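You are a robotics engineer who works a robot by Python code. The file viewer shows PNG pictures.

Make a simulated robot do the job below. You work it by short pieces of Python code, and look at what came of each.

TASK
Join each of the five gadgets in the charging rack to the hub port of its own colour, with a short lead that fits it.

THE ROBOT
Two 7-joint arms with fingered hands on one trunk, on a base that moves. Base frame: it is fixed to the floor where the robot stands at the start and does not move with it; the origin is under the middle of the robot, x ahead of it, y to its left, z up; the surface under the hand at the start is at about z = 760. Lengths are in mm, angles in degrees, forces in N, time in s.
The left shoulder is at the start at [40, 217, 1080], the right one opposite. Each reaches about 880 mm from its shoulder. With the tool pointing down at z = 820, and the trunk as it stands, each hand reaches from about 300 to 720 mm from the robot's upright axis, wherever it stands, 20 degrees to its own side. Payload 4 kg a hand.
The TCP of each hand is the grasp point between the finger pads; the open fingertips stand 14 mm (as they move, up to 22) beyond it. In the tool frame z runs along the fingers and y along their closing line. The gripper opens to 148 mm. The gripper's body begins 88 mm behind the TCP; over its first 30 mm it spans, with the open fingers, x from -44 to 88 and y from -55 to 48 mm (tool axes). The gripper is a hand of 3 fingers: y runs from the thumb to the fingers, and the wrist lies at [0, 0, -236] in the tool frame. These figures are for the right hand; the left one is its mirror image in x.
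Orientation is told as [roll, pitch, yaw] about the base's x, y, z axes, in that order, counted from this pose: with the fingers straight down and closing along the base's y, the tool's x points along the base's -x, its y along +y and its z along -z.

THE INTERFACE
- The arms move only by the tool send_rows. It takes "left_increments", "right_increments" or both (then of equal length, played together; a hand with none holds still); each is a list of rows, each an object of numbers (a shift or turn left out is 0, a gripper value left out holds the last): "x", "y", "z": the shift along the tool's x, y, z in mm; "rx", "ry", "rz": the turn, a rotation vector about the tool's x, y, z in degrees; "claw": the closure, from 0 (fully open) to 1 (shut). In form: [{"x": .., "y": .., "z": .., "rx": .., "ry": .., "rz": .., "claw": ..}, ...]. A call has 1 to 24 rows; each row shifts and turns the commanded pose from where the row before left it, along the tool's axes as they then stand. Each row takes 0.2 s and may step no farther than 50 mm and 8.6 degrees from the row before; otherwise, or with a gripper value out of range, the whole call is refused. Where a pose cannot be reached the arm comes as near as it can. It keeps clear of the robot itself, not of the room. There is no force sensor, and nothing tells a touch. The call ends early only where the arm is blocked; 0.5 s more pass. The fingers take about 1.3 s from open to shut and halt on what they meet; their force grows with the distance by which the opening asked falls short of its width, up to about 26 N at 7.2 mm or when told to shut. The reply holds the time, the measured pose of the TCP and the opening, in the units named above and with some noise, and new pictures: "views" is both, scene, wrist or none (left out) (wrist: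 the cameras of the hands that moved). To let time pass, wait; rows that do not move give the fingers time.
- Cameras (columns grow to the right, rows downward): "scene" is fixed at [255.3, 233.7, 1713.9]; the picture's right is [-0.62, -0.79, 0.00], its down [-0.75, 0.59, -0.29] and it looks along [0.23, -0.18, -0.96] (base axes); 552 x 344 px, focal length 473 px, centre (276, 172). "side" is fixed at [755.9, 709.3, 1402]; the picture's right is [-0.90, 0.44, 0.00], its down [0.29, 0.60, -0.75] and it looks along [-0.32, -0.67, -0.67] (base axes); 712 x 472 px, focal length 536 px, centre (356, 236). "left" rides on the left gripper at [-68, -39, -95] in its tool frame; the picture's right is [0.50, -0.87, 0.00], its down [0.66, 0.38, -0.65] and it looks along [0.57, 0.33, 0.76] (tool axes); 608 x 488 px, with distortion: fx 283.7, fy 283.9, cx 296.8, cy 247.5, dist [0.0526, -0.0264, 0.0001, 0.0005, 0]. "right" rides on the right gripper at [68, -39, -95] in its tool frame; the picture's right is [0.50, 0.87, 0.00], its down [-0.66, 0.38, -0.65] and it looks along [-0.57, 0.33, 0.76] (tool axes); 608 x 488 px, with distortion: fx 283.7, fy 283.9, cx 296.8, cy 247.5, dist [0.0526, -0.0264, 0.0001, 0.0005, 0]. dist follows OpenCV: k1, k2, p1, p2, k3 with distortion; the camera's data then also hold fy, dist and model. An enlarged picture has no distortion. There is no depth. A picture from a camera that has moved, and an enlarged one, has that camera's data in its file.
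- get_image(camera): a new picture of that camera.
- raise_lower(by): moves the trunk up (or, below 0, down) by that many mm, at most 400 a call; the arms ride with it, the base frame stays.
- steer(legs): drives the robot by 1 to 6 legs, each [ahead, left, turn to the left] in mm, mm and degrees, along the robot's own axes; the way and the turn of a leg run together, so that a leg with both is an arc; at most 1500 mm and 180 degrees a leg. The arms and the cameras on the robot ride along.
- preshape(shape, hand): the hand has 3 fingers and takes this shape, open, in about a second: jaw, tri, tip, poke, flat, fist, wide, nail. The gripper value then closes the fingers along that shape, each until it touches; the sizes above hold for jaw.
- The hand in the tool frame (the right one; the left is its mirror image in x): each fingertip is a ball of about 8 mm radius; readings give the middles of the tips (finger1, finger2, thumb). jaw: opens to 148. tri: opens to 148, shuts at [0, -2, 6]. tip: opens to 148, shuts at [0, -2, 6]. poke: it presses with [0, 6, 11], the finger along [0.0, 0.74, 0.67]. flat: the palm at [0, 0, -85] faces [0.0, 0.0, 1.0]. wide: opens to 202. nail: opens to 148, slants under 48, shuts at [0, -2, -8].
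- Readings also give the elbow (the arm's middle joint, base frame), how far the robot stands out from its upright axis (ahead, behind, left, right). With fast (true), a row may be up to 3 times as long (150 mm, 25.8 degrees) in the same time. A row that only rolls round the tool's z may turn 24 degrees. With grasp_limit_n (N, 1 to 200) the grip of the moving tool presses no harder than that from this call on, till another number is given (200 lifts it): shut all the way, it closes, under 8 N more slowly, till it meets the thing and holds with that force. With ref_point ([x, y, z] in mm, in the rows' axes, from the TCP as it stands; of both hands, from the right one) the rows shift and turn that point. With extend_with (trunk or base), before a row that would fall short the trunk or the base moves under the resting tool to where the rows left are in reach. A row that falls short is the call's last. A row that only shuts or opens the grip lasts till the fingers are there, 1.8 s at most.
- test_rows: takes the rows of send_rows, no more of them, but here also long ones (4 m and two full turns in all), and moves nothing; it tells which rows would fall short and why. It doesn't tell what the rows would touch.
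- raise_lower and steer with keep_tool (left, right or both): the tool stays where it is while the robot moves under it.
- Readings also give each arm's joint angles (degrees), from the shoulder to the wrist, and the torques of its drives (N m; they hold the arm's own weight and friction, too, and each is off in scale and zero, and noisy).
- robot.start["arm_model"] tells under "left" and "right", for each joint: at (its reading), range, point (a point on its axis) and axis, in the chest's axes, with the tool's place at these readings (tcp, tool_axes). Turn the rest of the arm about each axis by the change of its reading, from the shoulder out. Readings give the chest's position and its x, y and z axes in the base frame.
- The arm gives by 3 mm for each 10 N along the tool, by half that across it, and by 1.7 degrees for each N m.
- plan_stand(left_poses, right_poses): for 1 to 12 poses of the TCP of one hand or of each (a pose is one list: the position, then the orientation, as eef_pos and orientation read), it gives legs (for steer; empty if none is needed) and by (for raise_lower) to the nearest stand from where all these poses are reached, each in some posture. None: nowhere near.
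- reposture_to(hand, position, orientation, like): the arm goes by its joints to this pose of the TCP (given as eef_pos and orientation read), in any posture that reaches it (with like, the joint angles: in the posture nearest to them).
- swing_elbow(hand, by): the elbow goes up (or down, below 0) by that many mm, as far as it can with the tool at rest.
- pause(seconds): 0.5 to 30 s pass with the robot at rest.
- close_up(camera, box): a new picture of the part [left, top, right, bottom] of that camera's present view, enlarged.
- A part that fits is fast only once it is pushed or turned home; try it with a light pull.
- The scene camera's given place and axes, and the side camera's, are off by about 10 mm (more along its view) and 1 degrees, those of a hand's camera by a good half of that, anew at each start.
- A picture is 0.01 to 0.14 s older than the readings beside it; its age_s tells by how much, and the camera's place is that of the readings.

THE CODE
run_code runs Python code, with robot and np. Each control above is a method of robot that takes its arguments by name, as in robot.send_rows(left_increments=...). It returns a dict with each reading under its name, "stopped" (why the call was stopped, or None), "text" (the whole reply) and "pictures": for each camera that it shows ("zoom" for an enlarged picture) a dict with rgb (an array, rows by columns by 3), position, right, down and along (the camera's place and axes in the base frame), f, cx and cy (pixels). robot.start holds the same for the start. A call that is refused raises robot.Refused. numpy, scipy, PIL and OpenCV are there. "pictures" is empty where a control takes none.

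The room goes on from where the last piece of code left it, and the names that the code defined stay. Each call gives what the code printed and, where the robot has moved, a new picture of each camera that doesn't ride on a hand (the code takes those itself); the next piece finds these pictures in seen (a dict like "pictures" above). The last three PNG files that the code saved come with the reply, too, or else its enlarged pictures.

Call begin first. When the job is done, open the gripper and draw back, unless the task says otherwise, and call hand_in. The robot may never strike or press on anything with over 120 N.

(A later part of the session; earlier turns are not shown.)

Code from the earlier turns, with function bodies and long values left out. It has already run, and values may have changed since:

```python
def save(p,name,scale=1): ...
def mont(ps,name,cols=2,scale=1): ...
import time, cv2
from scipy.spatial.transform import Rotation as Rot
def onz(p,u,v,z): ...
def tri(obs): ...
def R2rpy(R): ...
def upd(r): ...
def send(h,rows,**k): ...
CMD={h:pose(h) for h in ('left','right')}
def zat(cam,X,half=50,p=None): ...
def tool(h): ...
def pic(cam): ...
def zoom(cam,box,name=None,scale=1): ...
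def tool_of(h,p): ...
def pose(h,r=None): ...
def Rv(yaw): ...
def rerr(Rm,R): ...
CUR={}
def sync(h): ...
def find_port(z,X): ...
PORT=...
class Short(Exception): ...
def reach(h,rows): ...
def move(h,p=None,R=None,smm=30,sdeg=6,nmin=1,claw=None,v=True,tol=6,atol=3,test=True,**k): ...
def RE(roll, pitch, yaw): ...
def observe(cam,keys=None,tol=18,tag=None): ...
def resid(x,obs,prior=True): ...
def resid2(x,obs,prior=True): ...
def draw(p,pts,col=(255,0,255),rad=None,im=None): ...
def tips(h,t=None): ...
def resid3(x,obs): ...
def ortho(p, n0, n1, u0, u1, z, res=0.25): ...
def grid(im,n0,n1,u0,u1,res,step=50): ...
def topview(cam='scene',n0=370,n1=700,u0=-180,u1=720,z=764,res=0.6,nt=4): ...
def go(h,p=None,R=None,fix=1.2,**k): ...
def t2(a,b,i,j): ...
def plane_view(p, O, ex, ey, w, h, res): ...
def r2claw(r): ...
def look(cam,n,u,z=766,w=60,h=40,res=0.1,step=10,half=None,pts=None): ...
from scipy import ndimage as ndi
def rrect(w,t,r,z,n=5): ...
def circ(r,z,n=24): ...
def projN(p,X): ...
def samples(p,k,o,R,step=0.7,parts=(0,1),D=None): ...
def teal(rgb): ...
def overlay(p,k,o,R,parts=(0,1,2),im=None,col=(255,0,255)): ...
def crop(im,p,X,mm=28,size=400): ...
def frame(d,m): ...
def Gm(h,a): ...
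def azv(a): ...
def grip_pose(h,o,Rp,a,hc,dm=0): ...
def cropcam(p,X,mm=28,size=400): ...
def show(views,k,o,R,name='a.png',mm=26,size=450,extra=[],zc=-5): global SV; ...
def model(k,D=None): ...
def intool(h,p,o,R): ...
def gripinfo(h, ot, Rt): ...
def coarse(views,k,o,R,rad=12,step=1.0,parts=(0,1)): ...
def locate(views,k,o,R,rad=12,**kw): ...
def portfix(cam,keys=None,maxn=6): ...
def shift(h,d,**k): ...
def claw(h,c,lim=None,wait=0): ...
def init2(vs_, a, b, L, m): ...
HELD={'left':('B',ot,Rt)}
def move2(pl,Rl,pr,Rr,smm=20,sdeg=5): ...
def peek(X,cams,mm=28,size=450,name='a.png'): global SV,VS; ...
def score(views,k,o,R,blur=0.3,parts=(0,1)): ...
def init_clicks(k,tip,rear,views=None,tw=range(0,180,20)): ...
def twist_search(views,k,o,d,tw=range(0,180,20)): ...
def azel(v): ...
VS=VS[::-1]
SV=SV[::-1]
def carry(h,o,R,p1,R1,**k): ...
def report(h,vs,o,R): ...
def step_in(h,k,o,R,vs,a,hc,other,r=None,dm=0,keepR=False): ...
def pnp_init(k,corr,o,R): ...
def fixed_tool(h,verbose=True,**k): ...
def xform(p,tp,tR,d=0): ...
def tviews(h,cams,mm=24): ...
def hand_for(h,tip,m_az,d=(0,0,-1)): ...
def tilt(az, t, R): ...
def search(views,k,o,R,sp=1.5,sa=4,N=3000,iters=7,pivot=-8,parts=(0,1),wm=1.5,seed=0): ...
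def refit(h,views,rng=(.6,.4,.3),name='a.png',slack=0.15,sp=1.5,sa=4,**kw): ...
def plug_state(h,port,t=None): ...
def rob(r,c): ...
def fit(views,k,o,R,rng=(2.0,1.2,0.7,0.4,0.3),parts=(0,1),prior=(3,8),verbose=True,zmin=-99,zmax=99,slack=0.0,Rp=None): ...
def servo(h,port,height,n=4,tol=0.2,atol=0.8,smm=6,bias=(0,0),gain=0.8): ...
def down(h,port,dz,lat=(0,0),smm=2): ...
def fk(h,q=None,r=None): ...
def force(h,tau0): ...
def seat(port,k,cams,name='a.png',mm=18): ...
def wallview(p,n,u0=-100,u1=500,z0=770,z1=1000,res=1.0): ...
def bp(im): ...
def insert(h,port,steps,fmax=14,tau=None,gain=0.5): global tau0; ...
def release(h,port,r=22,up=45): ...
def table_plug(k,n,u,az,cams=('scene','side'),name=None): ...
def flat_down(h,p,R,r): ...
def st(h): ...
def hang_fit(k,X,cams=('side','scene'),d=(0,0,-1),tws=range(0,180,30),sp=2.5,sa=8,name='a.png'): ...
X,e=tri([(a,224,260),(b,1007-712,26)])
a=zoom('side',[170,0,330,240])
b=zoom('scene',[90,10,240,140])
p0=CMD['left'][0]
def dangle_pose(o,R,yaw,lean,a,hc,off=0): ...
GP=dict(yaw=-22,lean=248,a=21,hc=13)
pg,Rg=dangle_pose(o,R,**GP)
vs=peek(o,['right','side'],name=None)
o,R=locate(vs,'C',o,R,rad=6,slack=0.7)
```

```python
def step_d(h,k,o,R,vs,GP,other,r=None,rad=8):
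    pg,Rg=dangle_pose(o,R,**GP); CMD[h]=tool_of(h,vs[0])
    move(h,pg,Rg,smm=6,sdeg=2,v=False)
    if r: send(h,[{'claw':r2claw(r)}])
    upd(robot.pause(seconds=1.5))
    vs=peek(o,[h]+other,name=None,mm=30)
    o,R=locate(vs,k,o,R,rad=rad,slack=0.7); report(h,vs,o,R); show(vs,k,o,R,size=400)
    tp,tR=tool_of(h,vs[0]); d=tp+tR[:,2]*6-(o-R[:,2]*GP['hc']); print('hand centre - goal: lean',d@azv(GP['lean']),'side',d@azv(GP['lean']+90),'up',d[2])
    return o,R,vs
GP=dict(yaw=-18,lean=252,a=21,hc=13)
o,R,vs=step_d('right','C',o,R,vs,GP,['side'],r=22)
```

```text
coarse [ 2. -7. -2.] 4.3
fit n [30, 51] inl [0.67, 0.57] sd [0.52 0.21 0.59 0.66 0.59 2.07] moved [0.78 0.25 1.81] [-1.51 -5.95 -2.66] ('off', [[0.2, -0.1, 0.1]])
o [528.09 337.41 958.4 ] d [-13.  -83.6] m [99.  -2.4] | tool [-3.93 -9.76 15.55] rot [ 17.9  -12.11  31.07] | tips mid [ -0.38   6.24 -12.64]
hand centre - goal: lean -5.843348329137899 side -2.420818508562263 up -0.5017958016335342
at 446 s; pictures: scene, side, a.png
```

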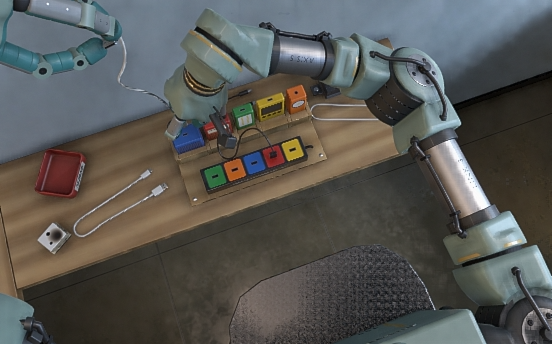

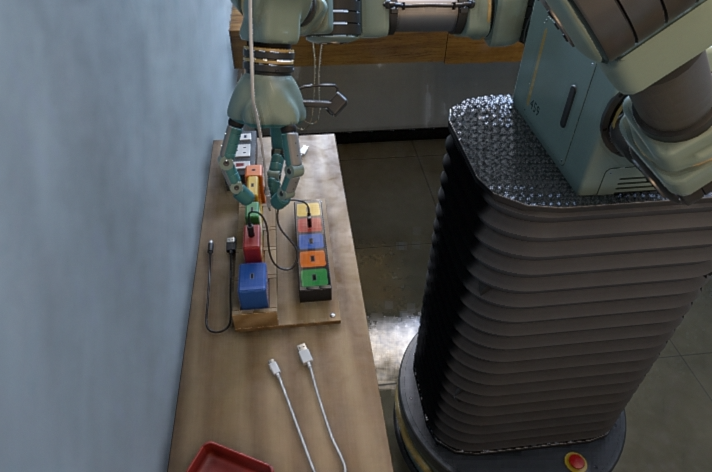

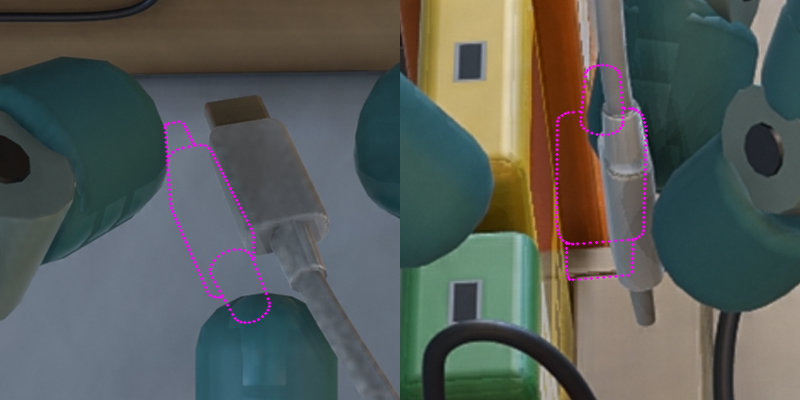

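```python
X,e=tri([(SV[0],268,180),(SV[1],230,225)]); print(X,e)
o,R=hang_fit('C',X,cams=('right','side'),name=None)
upd(robot.pause(seconds=2))
vs=peek(o,['right','side'],name=None,mm=30)
o,R=locate(vs,'C',o,R,rad=3,slack=0.7); report('right',vs,o,R); show(vs,'C',o,R,size=400)
def rel(h,vs,o,R,GP):
    tp,tR=tool_of(h,vs[0]); d=tp+tR[:,2]*6-(o-R[:,2]*GP['hc']); print('hand centre - goal: lean %.1f side %.1f up %.1f'%(d@azv(GP['lean']),d@azv(GP['lean']+90),d[2]),'width az',azel(R[:,0]))
rel('right',vs,o,R,GP)
```

```text
[523.38 345.52 965.01] [0.21, 0.21]
[(5.0, 150), (4.4, 0), (4.3, 30), (4.0, 60), (3.8, 120), (3.6, 90)]
fit n [69, 47] inl [0.83, 0.55] sd [0.35 0.19 0.44 0.52 0.55 1.54] moved [0.01 0.   0.07] [-0.   -0.22 -0.31] ('off', [[-0.0, -0.0, 0.0]])
o [522.24 344.82 958.32] d [-172.8  -88.7] m [166.6   1.2] w [-103.4    0.5]
coarse [0. 0. 0.] 5.9
fit n [76, 51] inl [0.78, 0.55] sd [0.39 0.21 0.49 0.54 0.57 1.51] moved [-0.02  0.    0.05] [ 0.07  0.15 -0.32] ('off', [[-0.1, 0.0, -0.0]])
o [522.22 344.82 958.37] d [-176.4  -88.6] m [166.3   1.4] | tool [ 3.96 -4.92 17.46] rot [ 20.47   7.53 -33.94] | tips mid [  0.02  -3.7  -12.46]
hand centre - goal: lean -0.4 side 3.7 up -0.5 width az [-103.7    0.4]
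at 453 s; pictures: scene, side, a.png
```

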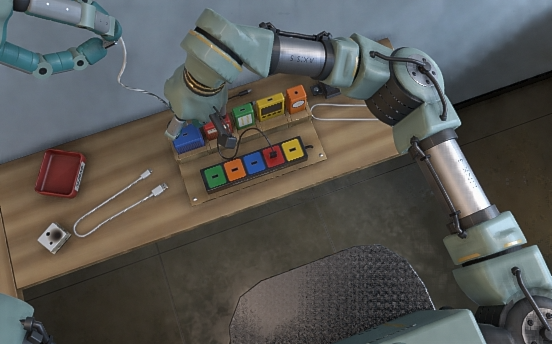

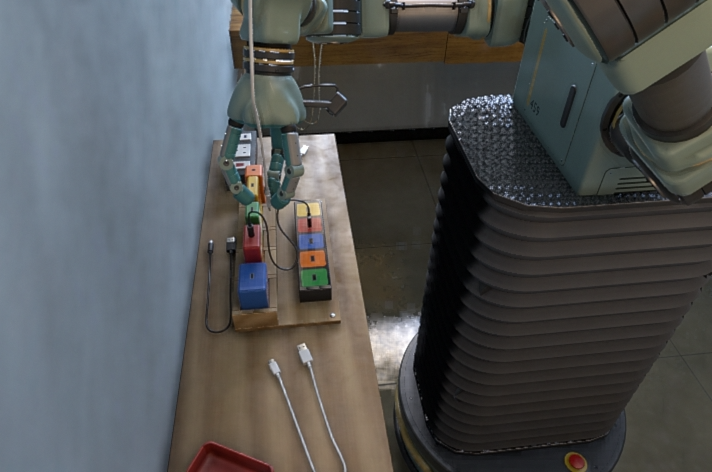

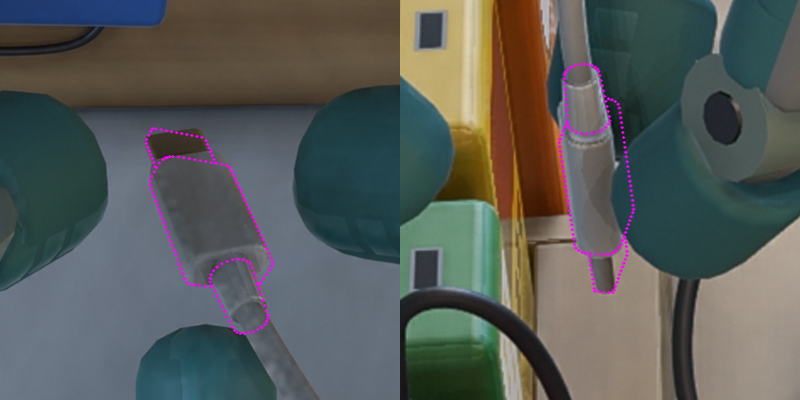

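```python
def retwist(vs,k,o,R,azs):
    best=[]
    for t in azs:
        oo,RR=fit(vs,k,o,frame(R[:,2],azv(t+90)),rng=(1,.6,.4),slack=0.7,verbose=False,prior=(3,4)); best.append((score(vs,k,oo,RR,0.12),azel(RR[:,0])[0],oo,RR))
    best.sort(key=lambda b:-b[0]); print([(round(float(b[0]),1),float(b[1])) for b in best]); return best[0][2],best[0][3]
o,R=retwist(vs,'C',o,R,[70,80,90,100,110]); rel('right',vs,o,R,GP); show(vs,'C',o,R,size=400,name='b.png')
GP=dict(yaw=-3,lean=267,a=21,hc=13)
o,R,vs=step_d('right','C',o,R,vs,GP,['side'],rad=5)
o,R=retwist(vs,'C',o,R,[60,75,90,105,120]); rel('right',vs,o,R,GP); show(vs,'C',o,R,size=400)
```

```text
[(5.1, -105.3), (4.8, -88.8), (4.7, -102.1), (4.3, -78.9), (4.1, -80.5)]
hand centre - goal: lean -0.5 side 3.8 up -0.6 width az [-105.3    0.5]
coarse [2. 0. 0.] 4.2
fit n [85, 78] inl [0.69, 0.56] sd [0.34 0.29 0.45 0.56 0.41 1.23] moved [-0.63 -0.17 -0.21] [-0.48 -0.58 14.06] ('off', [[-0.4, -0.0, 0.0]])
o [523.4  344.58 958.19] d [-136.1  -88.7] m [178.7   0.9] | tool [-0.94 -4.99 19.36] rot [ 20.97   6.94 -31.32] | tips mid [  0.4    1.21 -14.16]
hand centre - goal: lean 0.30223632588667176 side -1.1447570581501711 up 1.2603222520809823
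[(5.8, -80.8), (4.9, -95.4), (4.1, -88.7), (2.6, -64.6), (1.6, -115.3)]
hand centre - goal: lean 0.3 side -0.9 up 1.3 width az [-80.8   0.3]
at 460 s; pictures: scene, side, b.png, a.png
```

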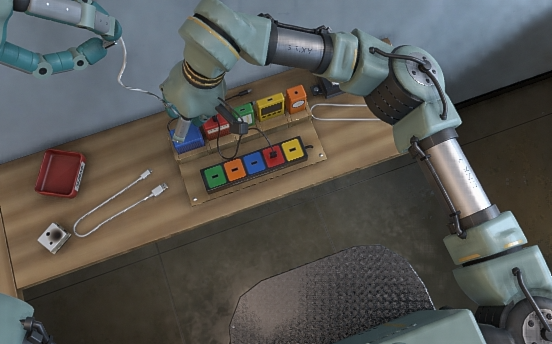

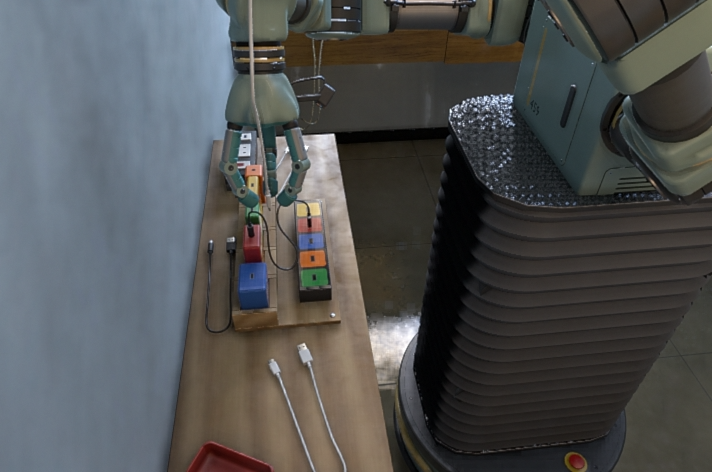

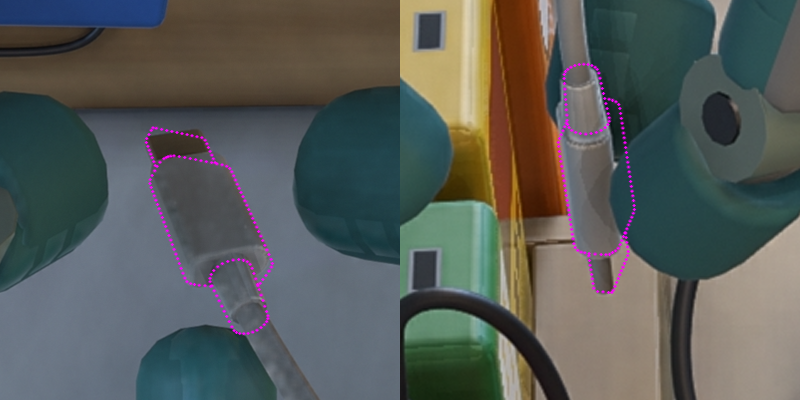

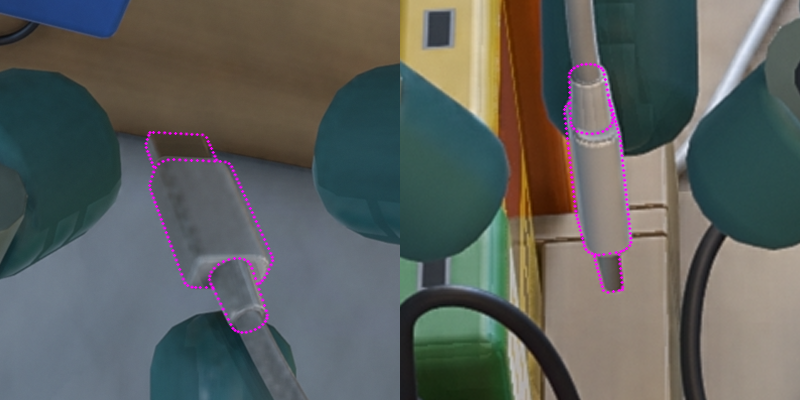

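```python
shift('right',[0.5,0,-1.0])
claw('right',1.0,6,wait=3)
vs=peek(o,['right','side'],mm=22,size=450)
```

```text
right width 1.6 [[9.3, 4.4, 5.2], [-6.1, 2.9, 6.1], [0.3, -5.8, 5.1]]
at 465 s; pictures: scene, side, a.png
```

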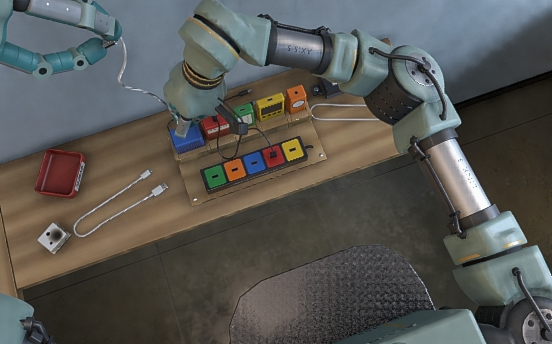

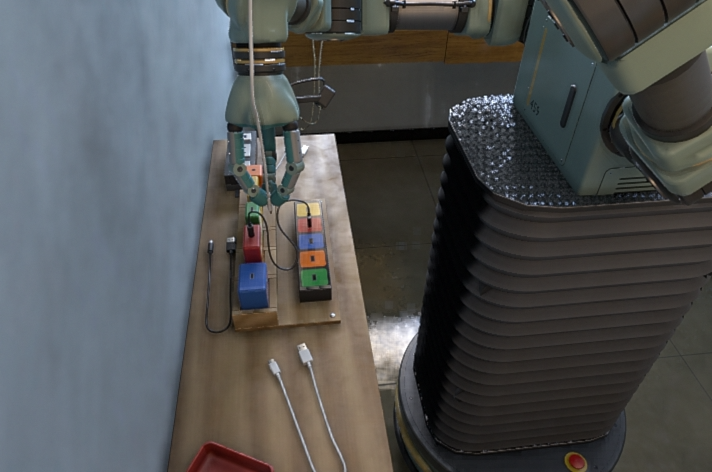

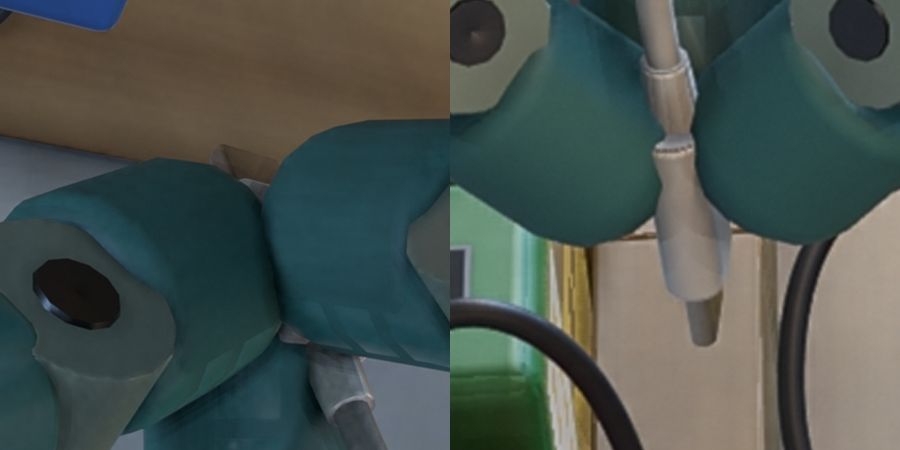

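```python
def multi(vs,k,o,R,sp=2,sa=6,n=4,parts=(0,1,2),slack=0.5,**kw):
    import io,contextlib
    best=[]
    for sd in range(n):
        with contextlib.redirect_stdout(io.StringIO()):
            oo,RR=search(vs,k,o,R,sp,sa,N=2000,iters=6,parts=parts,seed=sd,**kw); oo,RR=fit(vs,k,oo,RR,rng=(.7,.5,.3),slack=slack,parts=parts)
        best.append((score2(vs,k,oo,RR,parts),oo,RR))
    best.sort(key=lambda b:-b[0]); print([round(float(b[0]),2) for b in best]); return best[0][1],best[0][2]
def score2(views,k,o,R,parts=(0,1,2),blur=0.15):
    tot=0
    for p in views:
        s=p['f']/np.linalg.norm(o-p['position']); sg=max(1,blur*s); g=cv2.GaussianBlur(np.sqrt(p['rgb'].astype('float32')+8)*16,(0,0),sg)
        gx,gy=cv2.Sobel(g,cv2.CV_32F,1,0)/8*sg,cv2.Sobel(g,cv2.CV_32F,0,1)/8*sg
        tm=ndi.binary_erosion(teal(cv2.GaussianBlur(np.ascontiguousarray(p['rgb']),(0,0),1.5)),iterations=max(1,int(.3*s))); gx[tm]=0; gy[tm]=0
        np.random.seed(0); sm=samples(p,k,o,R,step=0.8,parts=parts); H,Wd=gx.shape[:2]
        uv=np.round(projN(p,np.array([q[0] for q in sm])@R.T+o)).astype(int); N=np.array([q[1] for q in sm])
        i,j=np.clip(uv[:,1],0,H-1),np.clip(uv[:,0],0,Wd-1); a,b=gx[i,j],gy[i,j]
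        tot+=np.mean(np.minimum(np.linalg.norm(a*N[:,:1]+b*N[:,1:],axis=1),10)-0.8*np.minimum(np.linalg.norm(a*N[:,1:]-b*N[:,:1],axis=1),10))
    return tot/len(views)
o1,R1=pnp_init('C',[(SV[0],(0,0,-25.5),(346,408)),(SV[1],(0,0,-25.5),(213,62)),(SV[1],R.T@np.array([0,1,0])*4.15+[0,0,7],(254,345))],o+[0,4,0],R)
o1,R1=multi(vs,'C',o1,R1,sp=1,sa=4)
ot,Rt=report('right',vs,o1,R1); print(gripinfo('right',ot,Rt)); show(vs,'C',o1,R1,size=450,mm=22)
```

```text
pnp rms 0.1294722322963482
[1.99, 1.98, 1.89, 1.81]
o [521.45 349.31 957.08] d [-180.   -87.8] m [176.4   2.2] | tool [ 0.84  0.01 21.29] rot [ 20.02   7.41 -28.82] | tips mid [  5.22   0.82 -14.93]
[[  1.74   9.04 -16.28]
 [  2.7   -6.41 -15.46]
 [ 11.23  -0.16 -13.04]]
at 465 s; pictures: a.png
```

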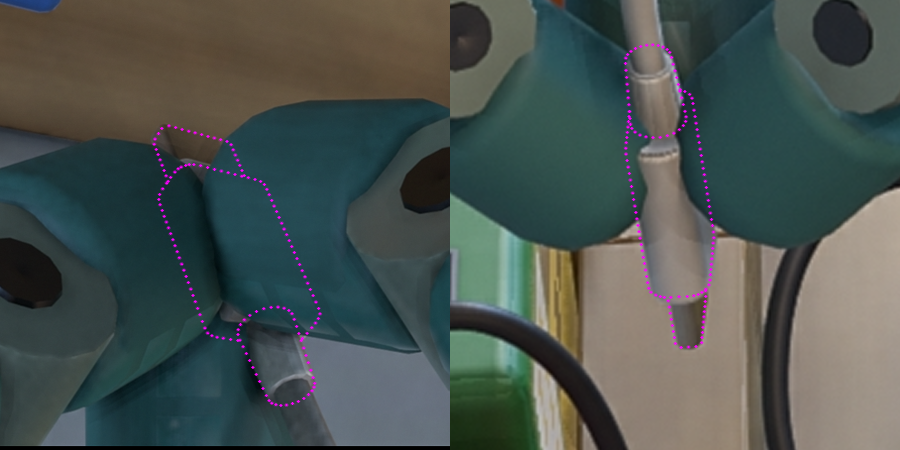

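```python
claw('right',1.0,15,wait=3)
vs=peek(o1,['right','side'],mm=22,name=None)
o1,R1=multi(vs,'C',o1,R1,sp=1,sa=4,n=2)
ot,Rt=report('right',vs,o1,R1); print(gripinfo('right',ot,Rt)); show(vs,'C',o1,R1,size=350,mm=22)
HELD['right']=('C',ot,Rt)
move2((480,420,1230),tilt(-92,35,Rv(100)),(495,220,1060),tilt(87,10,Rv(0)),smm=15)
move2((480,430,1120),tilt(-92,30,Rv(120)),(480,220,1250),Rv(0),smm=15)
go('left',(485,370,1030),tilt(-92,30,Rv(130)),smm=15,fix=8)
claw('left',r2claw(38),wait=2)
go('left',(470,450,1050),tilt(-92,25,Rv(150)),smm=15,fix=8)
upd(robot.pause(seconds=6))
a=zat('side',(480,270,980),half=110); b=zat('scene',(480,270,950),half=70)
mont([a,b],'b.png')
```

```text
right width 0.9 [[7.3, 4.8, 5.1], [-5.5, 3.1, 4.4], [1.0, -4.3, 4.5]]
[2.06, 1.71]
o [520.9  349.6  957.45] d [-159.6  -85.3] m [178.2   4.4] | tool [ 1.39  0.38 21.04] rot [ 21.04  10.3  -30.19] | tips mid [  5.56   0.82 -15.41]
[[  1.92   7.15 -15.93]
 [  4.08  -5.57 -16.86]
 [ 10.7    0.87 -13.43]]
left [ 479.3   419.59 1229.69] j [124.2, 39.7, -81.2, 67.5, -93.0, 131.7, 10.7] 14.3
right [ 496.31  218.96 1057.19] j [105.2, 15.2, -72.5, 83.6, -120.9, 128.5, 117.5] 1.0
left [ 481.01  429.95 1120.88] j [112.6, 47.5, -78.5, 86.3, -93.7, 119.2, 40.3] 14.4
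right [ 480.23  219.99 1250.02] j [138.1, -4.3, -106.9, 36.1, -114.1, 158.9, 64.6] 1.3
left at [ 485.24  368.42 1029.27] err [ 0.24 -1.58 -0.73] [-0.26  0.09  0.11] j [99.6, 45.2, -75.1, 97.9, -94.7, 103.1, 65.8]
left width 59.0 [[-31.5, 18.5, 6.6], [33.1, 19.0, 6.1], [0.0, -37.5, 5.8]]
left at [ 469.58  451.02 1049.57] err [-0.42  1.02 -0.43] [0.12 0.41 0.08] j [106.6, 52.4, -79.3, 95.9, -97.6, 115.3, 73.1]
at 494 s; pictures: scene, side, a.png, b.png
```

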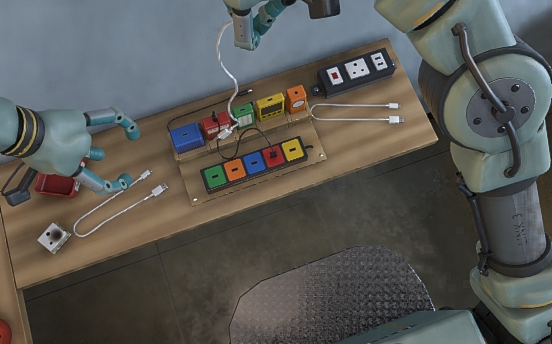

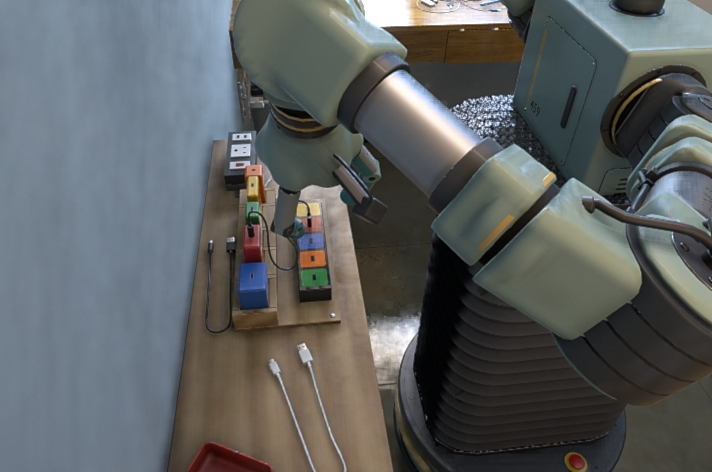

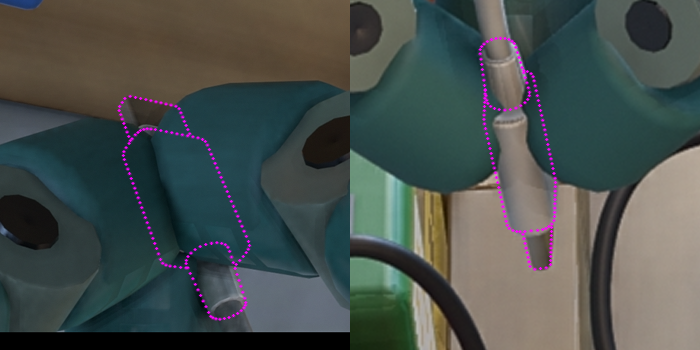

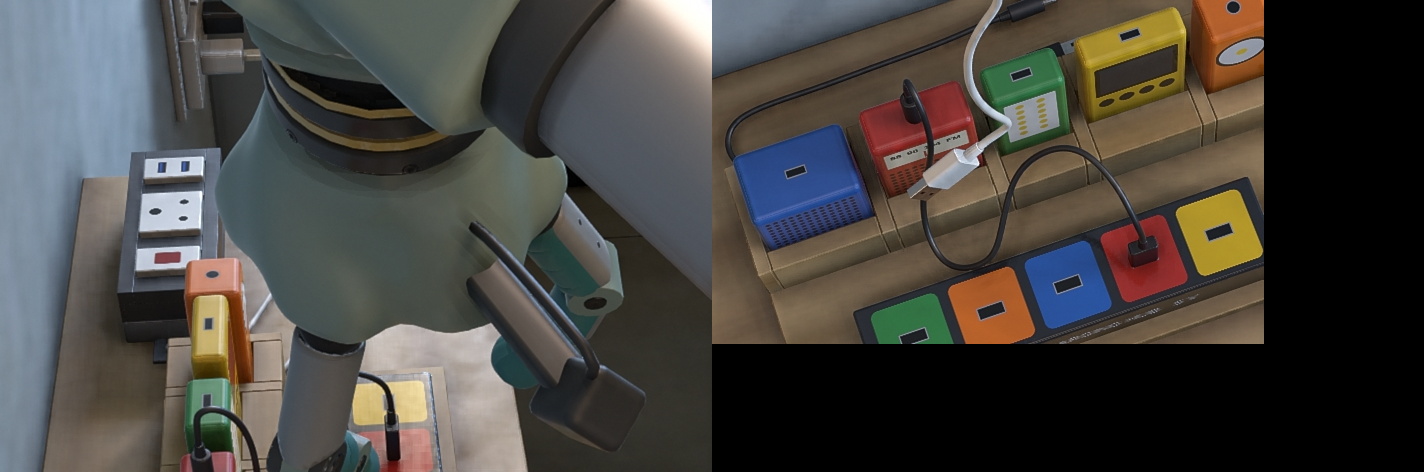

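```python
X=onz(b,947-712,172,960); print(X)
c=pic('left'); save(c,'b.png')
peek(X,['left','scene'],mm=45,size=450)
```

```text
[482.48 286.2  960.  ]
at 494 s; pictures: b.png, a.png
```

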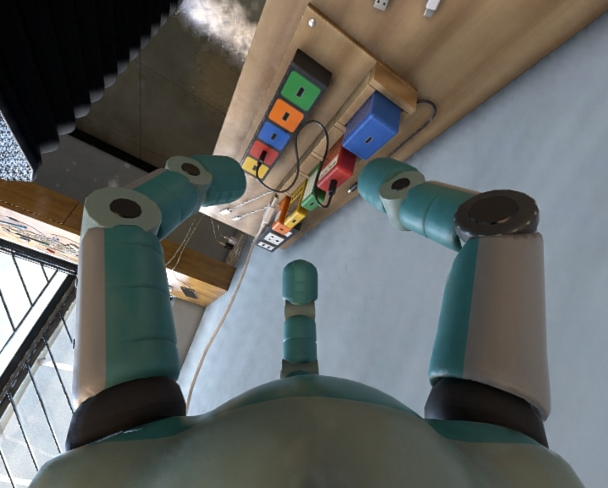

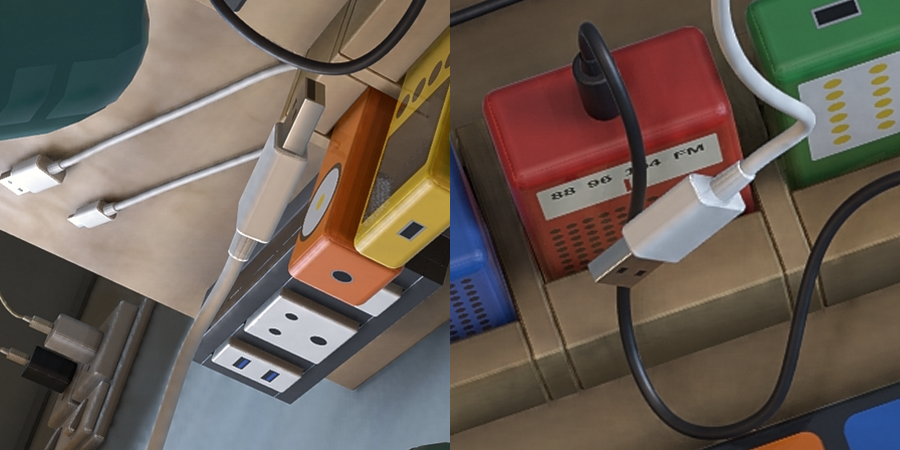

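```python
o,R=init_clicks('A',{0:(303,92),1:(155,275)},{0:(248,232),1:(272,197)})
print(o,'d',azel(R[:,2]),'m',azel(R[:,1]),'w',azel(R[:,0])); show(VS,'A',o,R,size=350)
p0,Ra=tool('right')
r=upd(robot.raise_lower(by=80,keep_tool='both')); print(r['stopped'],r['trunk travel left (down, up)'],r['right_joint angles']); sync('left'); sync('right'); print(CUR['right'][0],p0)
```

```text
[485.95 302.71 934.7 ] [1.17, 1.17] [488.96 275.16 952.31] [0.79, 0.79] 32.82879360391259
[(np.float64(9.5), 0), (np.float64(9.2), 160), (np.float64(9.2), 20), (np.float64(4.9), 140)]
fit n [126, 138] inl [0.83, 0.75] sd [0.14 0.63 0.46 0.69 0.36 0.25] moved [-0.09  0.01 -0.41] [-0.22  0.16 -0.06] ('off', [[0.4, -0.2, 0.1]])
[488.18 292.31 939.27] d [ 95.6 -34.6] m [ 4.2 -2. ] w [91.3 55.3]
None [-330.0, 175.0] [126.6, 6.4, -88.8, 63.4, -113.2, 140.9, 98.3]
[ 479.36  219.44 1247.79] [ 478.64  219.57 1250.64]
at 496 s; pictures: scene, side, a.png
```

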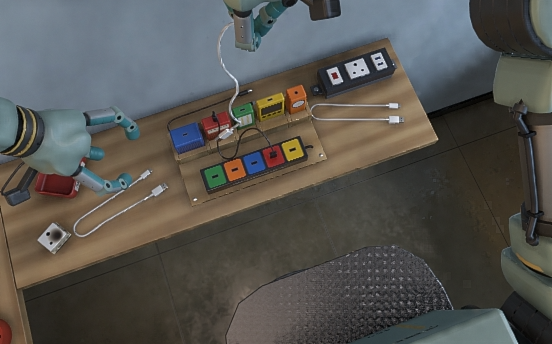

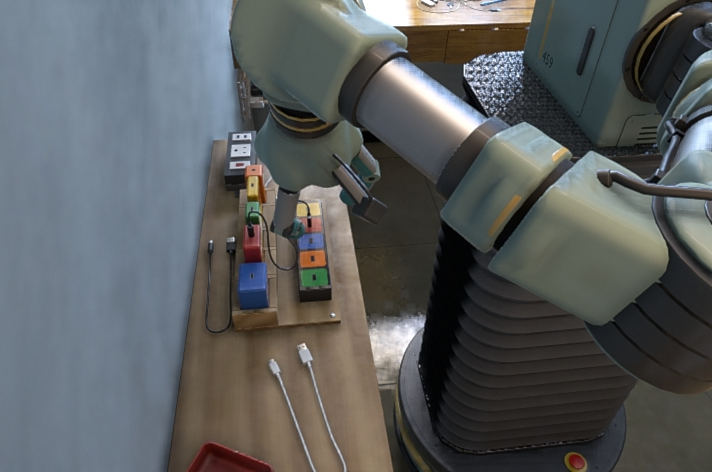

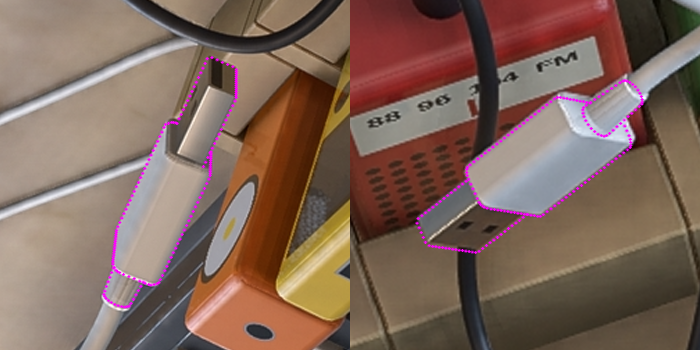

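```python
o=o+CUR['right'][0]-p0
o,R=carry('right',o,R,(490,250,1290),Rv(95),smm=10,sdeg=6,fix=8,v=False)
o,R=carry('right',o,R,(480,330,1290),Rv(195),smm=10,sdeg=6,fix=8)
upd(robot.pause(seconds=6)); print(o,azel(R[:,2]))
vs=peek(o,['left','scene'],mm=40,size=400,name=None)
o,R=locate(vs,'A',o,R,rad=12,slack=0.7); o,R=multi(vs,'A',o,R,n=2); print(o,'d',azel(R[:,2]),'m',azel(R[:,1]),'w',azel(R[:,0])); show(vs,'A',o,R,size=400)
```

```text
Traceback (most recent call last):
  File "code83", line 4, in <module>
    o,R=carry('right',o,R,(480,330,1290),Rv(195),smm=10,sdeg=6,fix=8)
        ~~~~~^^^^^^^^^^^^^^^^^^^^^^^^^^^^^^^^^^^^^^^^^^^^^^^^^^^^^^^^
  File "code38", line 3, in carry
    p0,Ra=tool(h); go(h,p1,R1,**k); p2,Rb=CUR[h]
                   ~~^^^^^^^^^^^^^
  File "code16", line 5, in go
    sync(h); move(h,p,R,v=False,tol=12,**k)
             ~~~~^^^^^^^^^^^^^^^^^^^^^^^^^^
  File "code11", line 11, in move
    if not ok: raise Short('not moved: '+t)
               ^^^^^^^^^^^^^^^^^^^^^^^^^^^^
Short: not moved: right hand would fall short: row 12, 13, 14, 15, 16, 17 (row 12: the arm would meet the robot's body; short by 5.0 mm and 6.0 degrees; the last pose is in reach with the trunk moved by 150.0 mm; with extend_with the robot looks for a place from which the rows are in reach)
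at 501 s; pictures: scene, side
```

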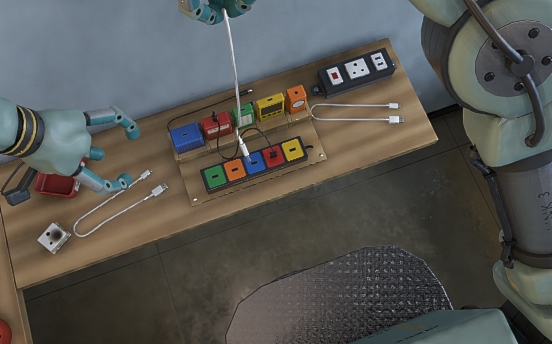

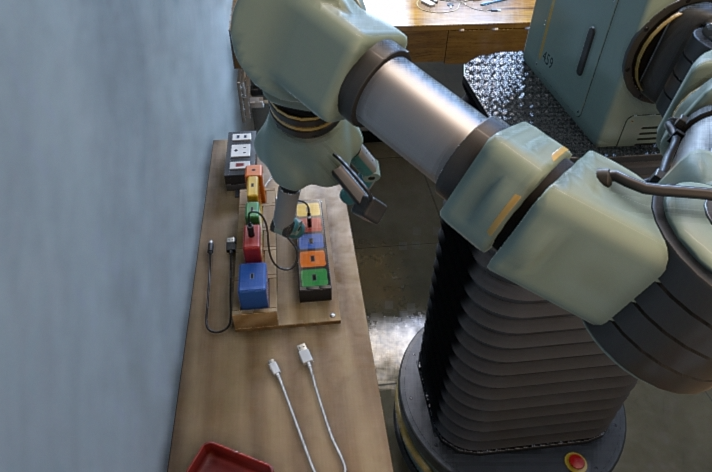

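```python
o,R=carry('right',o,R,(480,235,1280),Rv(195),smm=10,sdeg=6,fix=8)
upd(robot.pause(seconds=6)); print(o,azel(R[:,2]))
vs=peek(o,['left','scene'],mm=40,size=400,name=None)
o,R=locate(vs,'A',o,R,rad=12,slack=0.7); o,R=multi(vs,'A',o,R,n=2); print(o,'d',azel(R[:,2]),'m',azel(R[:,1]),'w',azel(R[:,0])); show(vs,'A',o,R,size=400)
```

```text
right at [ 480.25  233.78 1280.1 ] err [ 0.25 -1.22  0.1 ] [ 0.33  0.02 -0.08] j [136.3, 0.0, -106.5, 51.9, -94.4, 135.4, -103.5]
[489.88 161.05 968.74] [-69.5 -34.6]
coarse [-7.  9.  0.] 8.3
fit n [129, 128] inl [0.78, 0.82] sd [0.12 0.74 0.31 0.4  0.37 0.33] moved [-0.34  0.21 -1.01] [ 1.64  0.96 -2.16] ('off', [[0.5, -0.2, 0.2]])
[5.99, 5.95]
[482.55 170.32 967.73] d [-72.3 -36.1] m [-163.3   -1.4] w [-75.2  53.9]
at 512 s; pictures: scene, side, a.png
```

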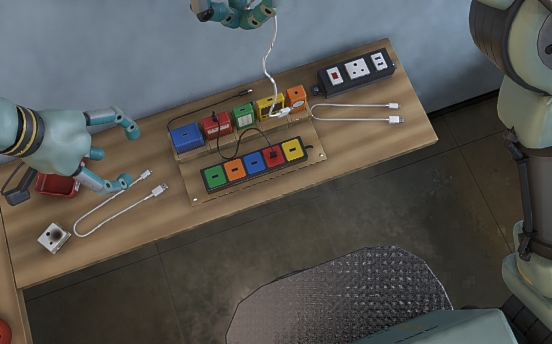

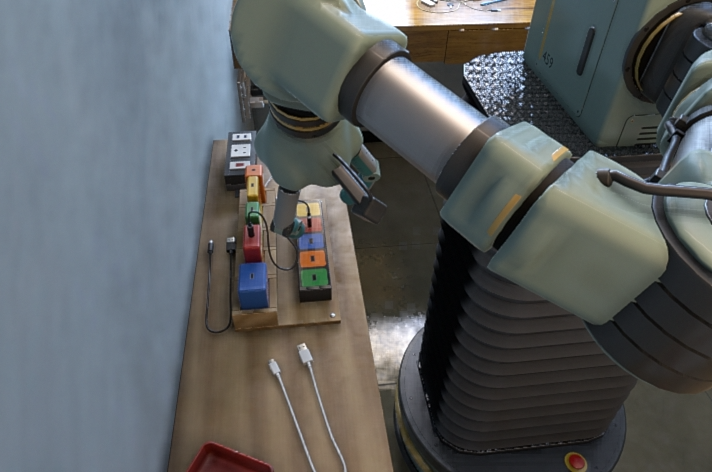

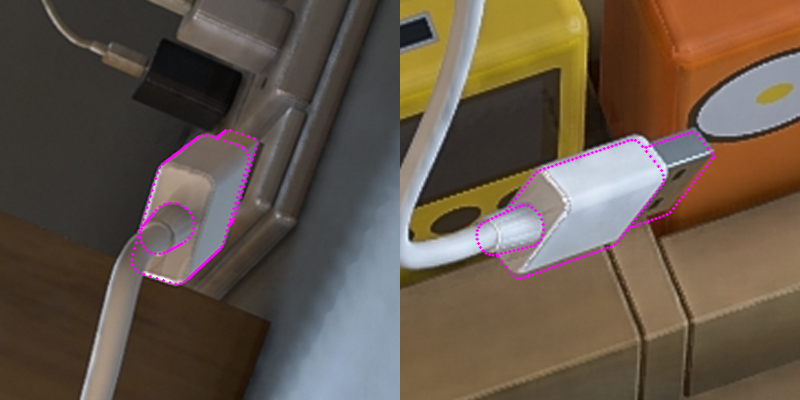

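```python
def axial_pose(o,R,hc=13,oy=3.0,up=(0,0,1),a=0):
    w=R[:,0]*np.sign(R[:,0]@np.array(up,float)); Rt=frame(R[:,2],w)
    Rt=Rt@Rot.from_rotvec([-np.radians(a),0,0]).as_matrix()
    return o-R[:,2]*hc-w*oy-Rt[:,2]*6,Rt
def step_a(h,k,o,R,vs,other,r=None,rad=6,**G):
    pg,Rg=axial_pose(o,R,**G); CMD[h]=tool_of(h,vs[0])
    move(h,pg,Rg,smm=6,sdeg=2,v=False)
    if r: send(h,[{'claw':r2claw(r)}])
    upd(robot.pause(seconds=1.5))
    vs=peek(o,[h]+other,name=None,mm=30)
    o,R=locate(vs,k,o,R,rad=rad,slack=0.7); o,R=multi(vs,k,o,R,n=2,sp=1); show(vs,k,o,R,size=400)
    pg,Rg=axial_pose(o,R,**G); tp,tR=tool_of(h,vs[0]); print('goal in tool axes',tR.T@(pg-tp),tR.T@rerr(Rg,tR))
    return o,R,vs
pg,Rg=axial_pose(o,R); print(pg,R2rpy(Rg))
go('left',(440,330,1040),tilt(-72,45,Rv(195)),smm=20,fix=8,v=False)
go('left',pg-Rg[:,2]*55,Rg,smm=15)
vs=peek(o,['left','scene'],name=None)
o,R=locate(vs,'A',o,R,rad=5,slack=0.7); show(vs,'A',o,R,size=300,name='b.png')
o,R,vs=step_a('left','A',o,R,vs,['scene'],r=23)
```

```text
[477.44 186.66 976.5 ] [  53.9     1.37 -163.34]
left at [ 463.05  227.31 1008.45] err [-0.92 -1.7  -0.45] [0.03 0.16 0.05] j [70.1, 41.4, -66.0, 124.1, -120.1, 62.4, 169.0]
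coarse [ 2. -2.  1.] 10.3
fit n [153, 138] inl [0.89, 0.81] sd [0.35 0.42 0.21 0.19 0.34 0.28] moved [ 0.12  0.06 -0.12] [ 0.09 -0.57  0.82] ('off', [[0.2, 0.5, -0.0]])
coarse [ 1.  0. -2.] 10.2
fit n [172, 130] inl [0.72, 0.81] sd [0.36 0.35 0.16 0.21 0.39 0.33] moved [ 0.28 -0.2   0.41] [-0.17 -0.07  0.05] ('off', [[-0.3, 0.4, -0.2]])
[6.7, 6.66]
goal in tool axes [ 1.23 -1.09 -0.88] [ 0.13  0.14 -0.23]
at 524 s; pictures: scene, side, b.png, a.png
```

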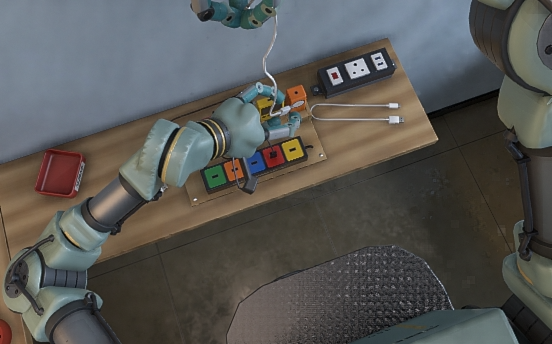

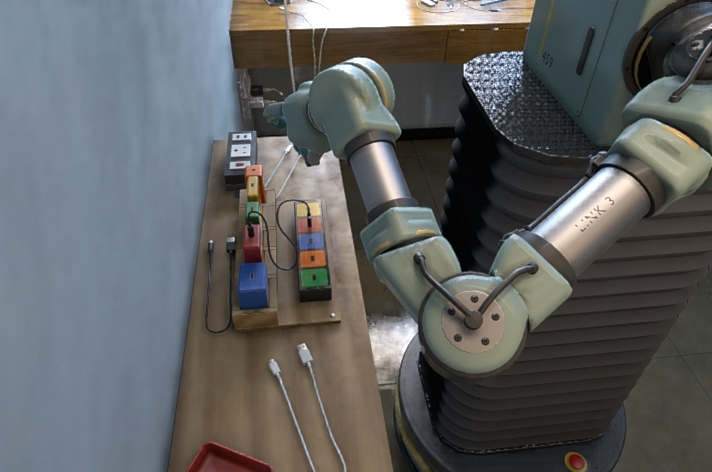

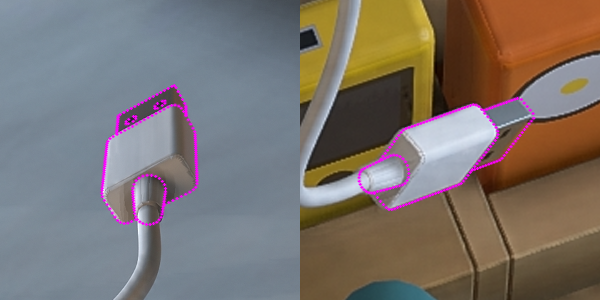

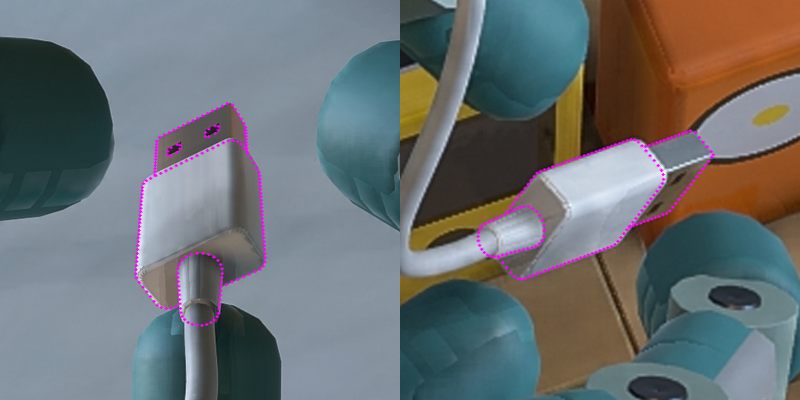

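```python
pg,Rg=axial_pose(o,R,hc=13.5); tp,tR=tool_of('left',vs[0]); shift('left',pg-tp)
claw('left',1.0,6,wait=3); claw('left',1.0,15,wait=3)
vs=peek(o,['left','scene'],mm=24,name=None)
o,R=multi(vs,'A',o+tR[:,1]*2,R,sp=2,sa=5,n=3)
ot,Rt=report('left',vs,o,R); print(gripinfo('left',ot,Rt),Rt[:,2]); show(vs,'A',o,R,size=400,mm=22)
HELD['left']=('A',ot,Rt)
```

```text
left width 5.6 [[-9.0, 5.7, 6.1], [9.8, 4.8, 5.7], [0.2, -7.9, 4.5]]
left width 6.2 [[-8.2, 4.2, 4.6], [9.0, 5.3, 5.7], [-0.6, -6.9, 4.3]]
[3.5, 3.49, 3.47]
o [484.93 169.65 971.07] d [-71.5 -39.7] m [-163.6   -2.6] | tool [ 0.26  4.73 16.74] rot [ 3.82 -1.11 30.92] | tips mid [ -4.66   0.28 -11.58]
[[ -1.22   8.49 -12.07]
 [ -0.33  -8.73 -11.06]
 [-12.44   1.07 -11.61]] [-0.   -0.07  1.  ]
at 529 s; pictures: scene, side, a.png
```

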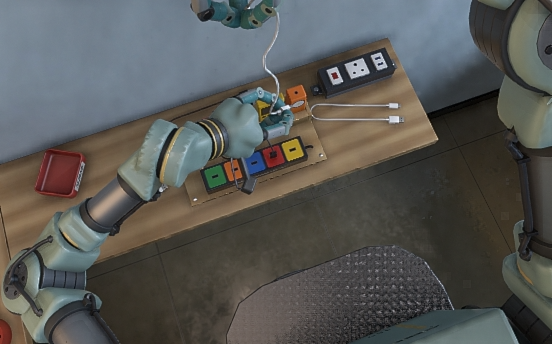

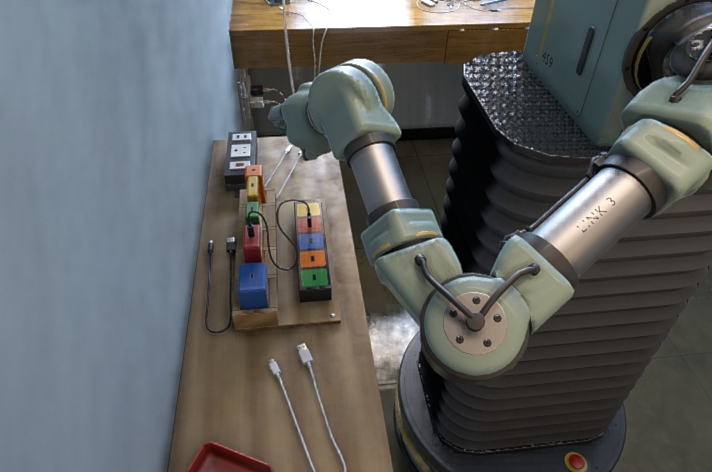

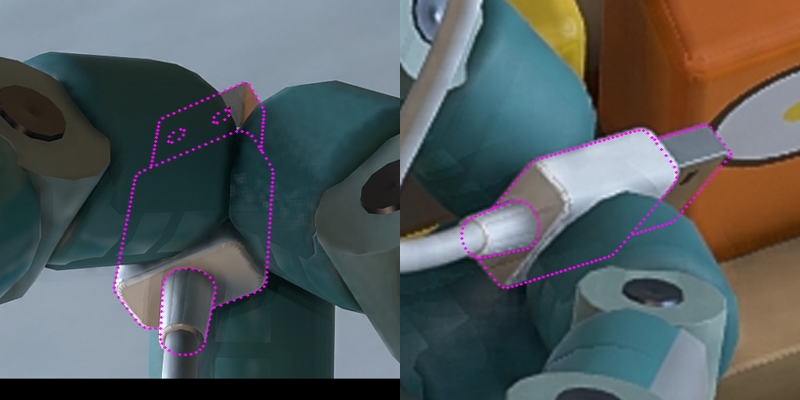

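```python
claw('left',r2claw(20),wait=3)
vs=peek(o,['left','scene'],mm=24,name=None)
o,R=multi(vs,'A',o,R,sp=2.5,sa=5,n=2)
pg,Rg=axial_pose(o,R,hc=15.5); tp,tR=tool_of('left',vs[0]); print(tR.T@(pg-tp)); shift('left',pg-tp)
claw('left',1.0,6,wait=3); claw('left',1.0,15,wait=3)
vs=peek(o,['left','scene'],mm=24,name=None)
o,R=multi(vs,'A',o+tR[:,1]*2,R,sp=2,sa=5,n=3)
ot,Rt=report('left',vs,o,R); print(gripinfo('left',ot,Rt),Rt[:,2]); show(vs,'A',o,R,size=400,mm=22)
HELD['left']=('A',ot,Rt)
```

```text
left width 24.3 [[-16.1, 10.1, 6.2], [16.7, 10.2, 5.9], [-0.1, -20.0, 6.2]]
[6.63, 6.61]
[ 0.51  0.63 -1.56]
left width 6.6 [[-9.9, 3.6, 6.6], [8.4, 4.2, 6.1], [0.1, -9.8, 4.1]]
left width 7.5 [[-8.8, 4.2, 5.6], [8.6, 4.2, 5.3], [-0.1, -8.4, 4.4]]
[2.77, 2.76, 2.75]
o [485.09 169.22 969.69] d [-70.6 -39.5] m [-163.7   -3.7] | tool [-0.91  3.05 18.7 ] rot [ 3.97 -0.48 32.03] | tips mid [ -4.    -0.81 -13.35]
[[  0.53   7.74 -13.23]
 [ -0.11  -9.65 -13.34]
 [-12.42  -0.52 -13.48]] [ 0.01 -0.07  1.  ]
at 536 s; pictures: scene, side, a.png
```

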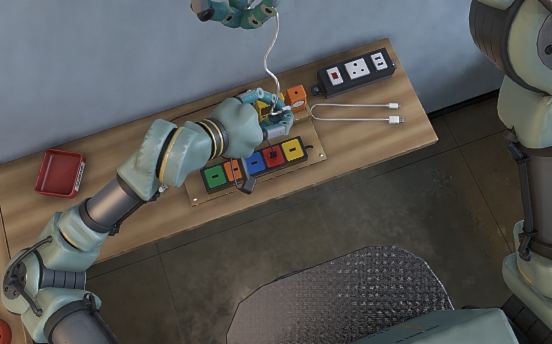

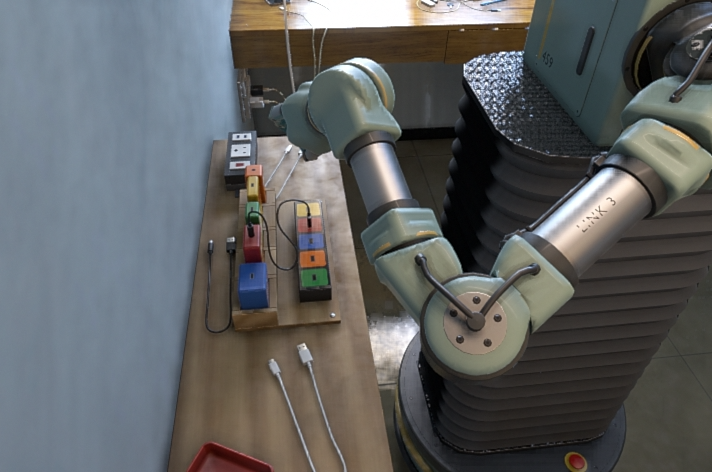

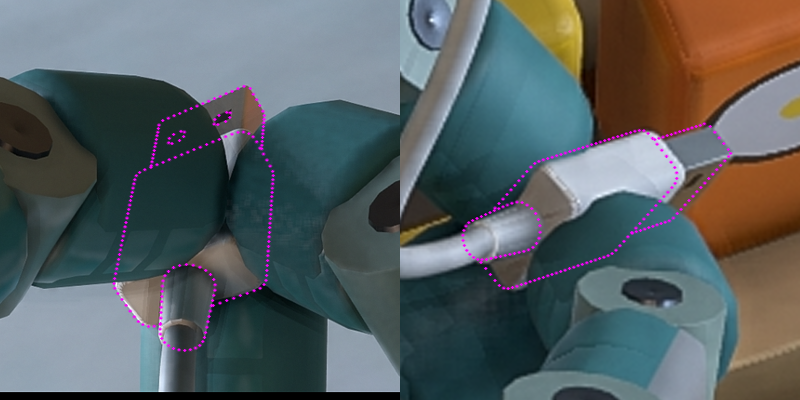

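```python
move2((470,280,990),tilt(-72,40,Rv(195)),(490,150,1200),Rv(120),smm=14)
move2((465,335,970),tilt(-72,12,Rv(185)),(480,130,1080),tilt(75,15,Rv(45)),smm=14)
pl,Rl=hand_for('left',PORT['hg']+[0,0,40],180 if (CUR['left'][1]@HELD['left'][2])[0,1]<0 else 0); print(pl,R2rpy(Rl))
move2(pl+[0,0,40],Rl,(425,150,960),tilt(72,45,Rv(42)),smm=14)
move2(pl,Rl,(420,150,915),tilt(72,50,Rv(42)),smm=10)
TV=tviews('left',['left','side','right'])
refit('left',TV); save(pic('right'),'b.png')
```

```text
left [468.89 281.21 991.18] j [69.0, 41.1, -58.5, 121.1, -122.8, 86.5, 154.5] 6.9
right [ 490.01  150.69 1203.03] j [126.3, 17.5, -97.5, 76.6, -102.3, 126.9, -15.1] 0.9
left [465.55 334.49 970.85] j [87.1, 36.6, -77.4, 112.9, -123.8, 108.4, 136.5] 6.5
right [ 480.95  128.57 1078.52] j [102.4, 35.2, -79.7, 104.0, -109.2, 107.8, 82.1] 1.2
[469.05 331.65 867.14] [   3.9    -0.62 -177.98]
left [470.11 331.54 906.6 ] j [84.4, 31.8, -85.0, 106.8, -127.3, 108.4, 131.9] 6.5
right [425.22 150.39 961.07] j [65.9, 52.2, -65.8, 130.8, -119.3, 68.3, 103.9] 1.6
left [467.69 333.21 867.61] j [80.3, 31.7, -86.6, 106.4, -130.5, 105.4, 133.2] 6.5
right [420.01 149.56 912.97] j [54.6, 54.5, -65.4, 130.4, -122.3, 56.8, 102.6] 0.8
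left fix [-0.16  0.56 -0.08] ['hg', 'gb', 'gg'] [0.07 0.05 0.08]
right fix [-0.26  0.1  -0.02] ['hb'] [0.36 0.81 0.48]
search [ 1.8  -0.3   2.25  1.64 -0.38 -0.1 ] 2.7
fit n [43, 23, 88] inl [0.79, 0.74, 0.81] sd [0.09 0.07 0.13 0.32 0.36 0.46] moved [ 0.22 -0.11 -0.32] [-0.73 -1.42 -0.91] ('off', [[-0.0, -0.0, 0.0], [-0.2, -0.0, 0.1]])
left held [-0.2   4.55 20.74] axis [ 0.01 -0.06  1.  ] m [-178.8    0.7] tip [-0.03  3.82 32.71]
at 549 s; pictures: scene, side, a.png, b.png
```

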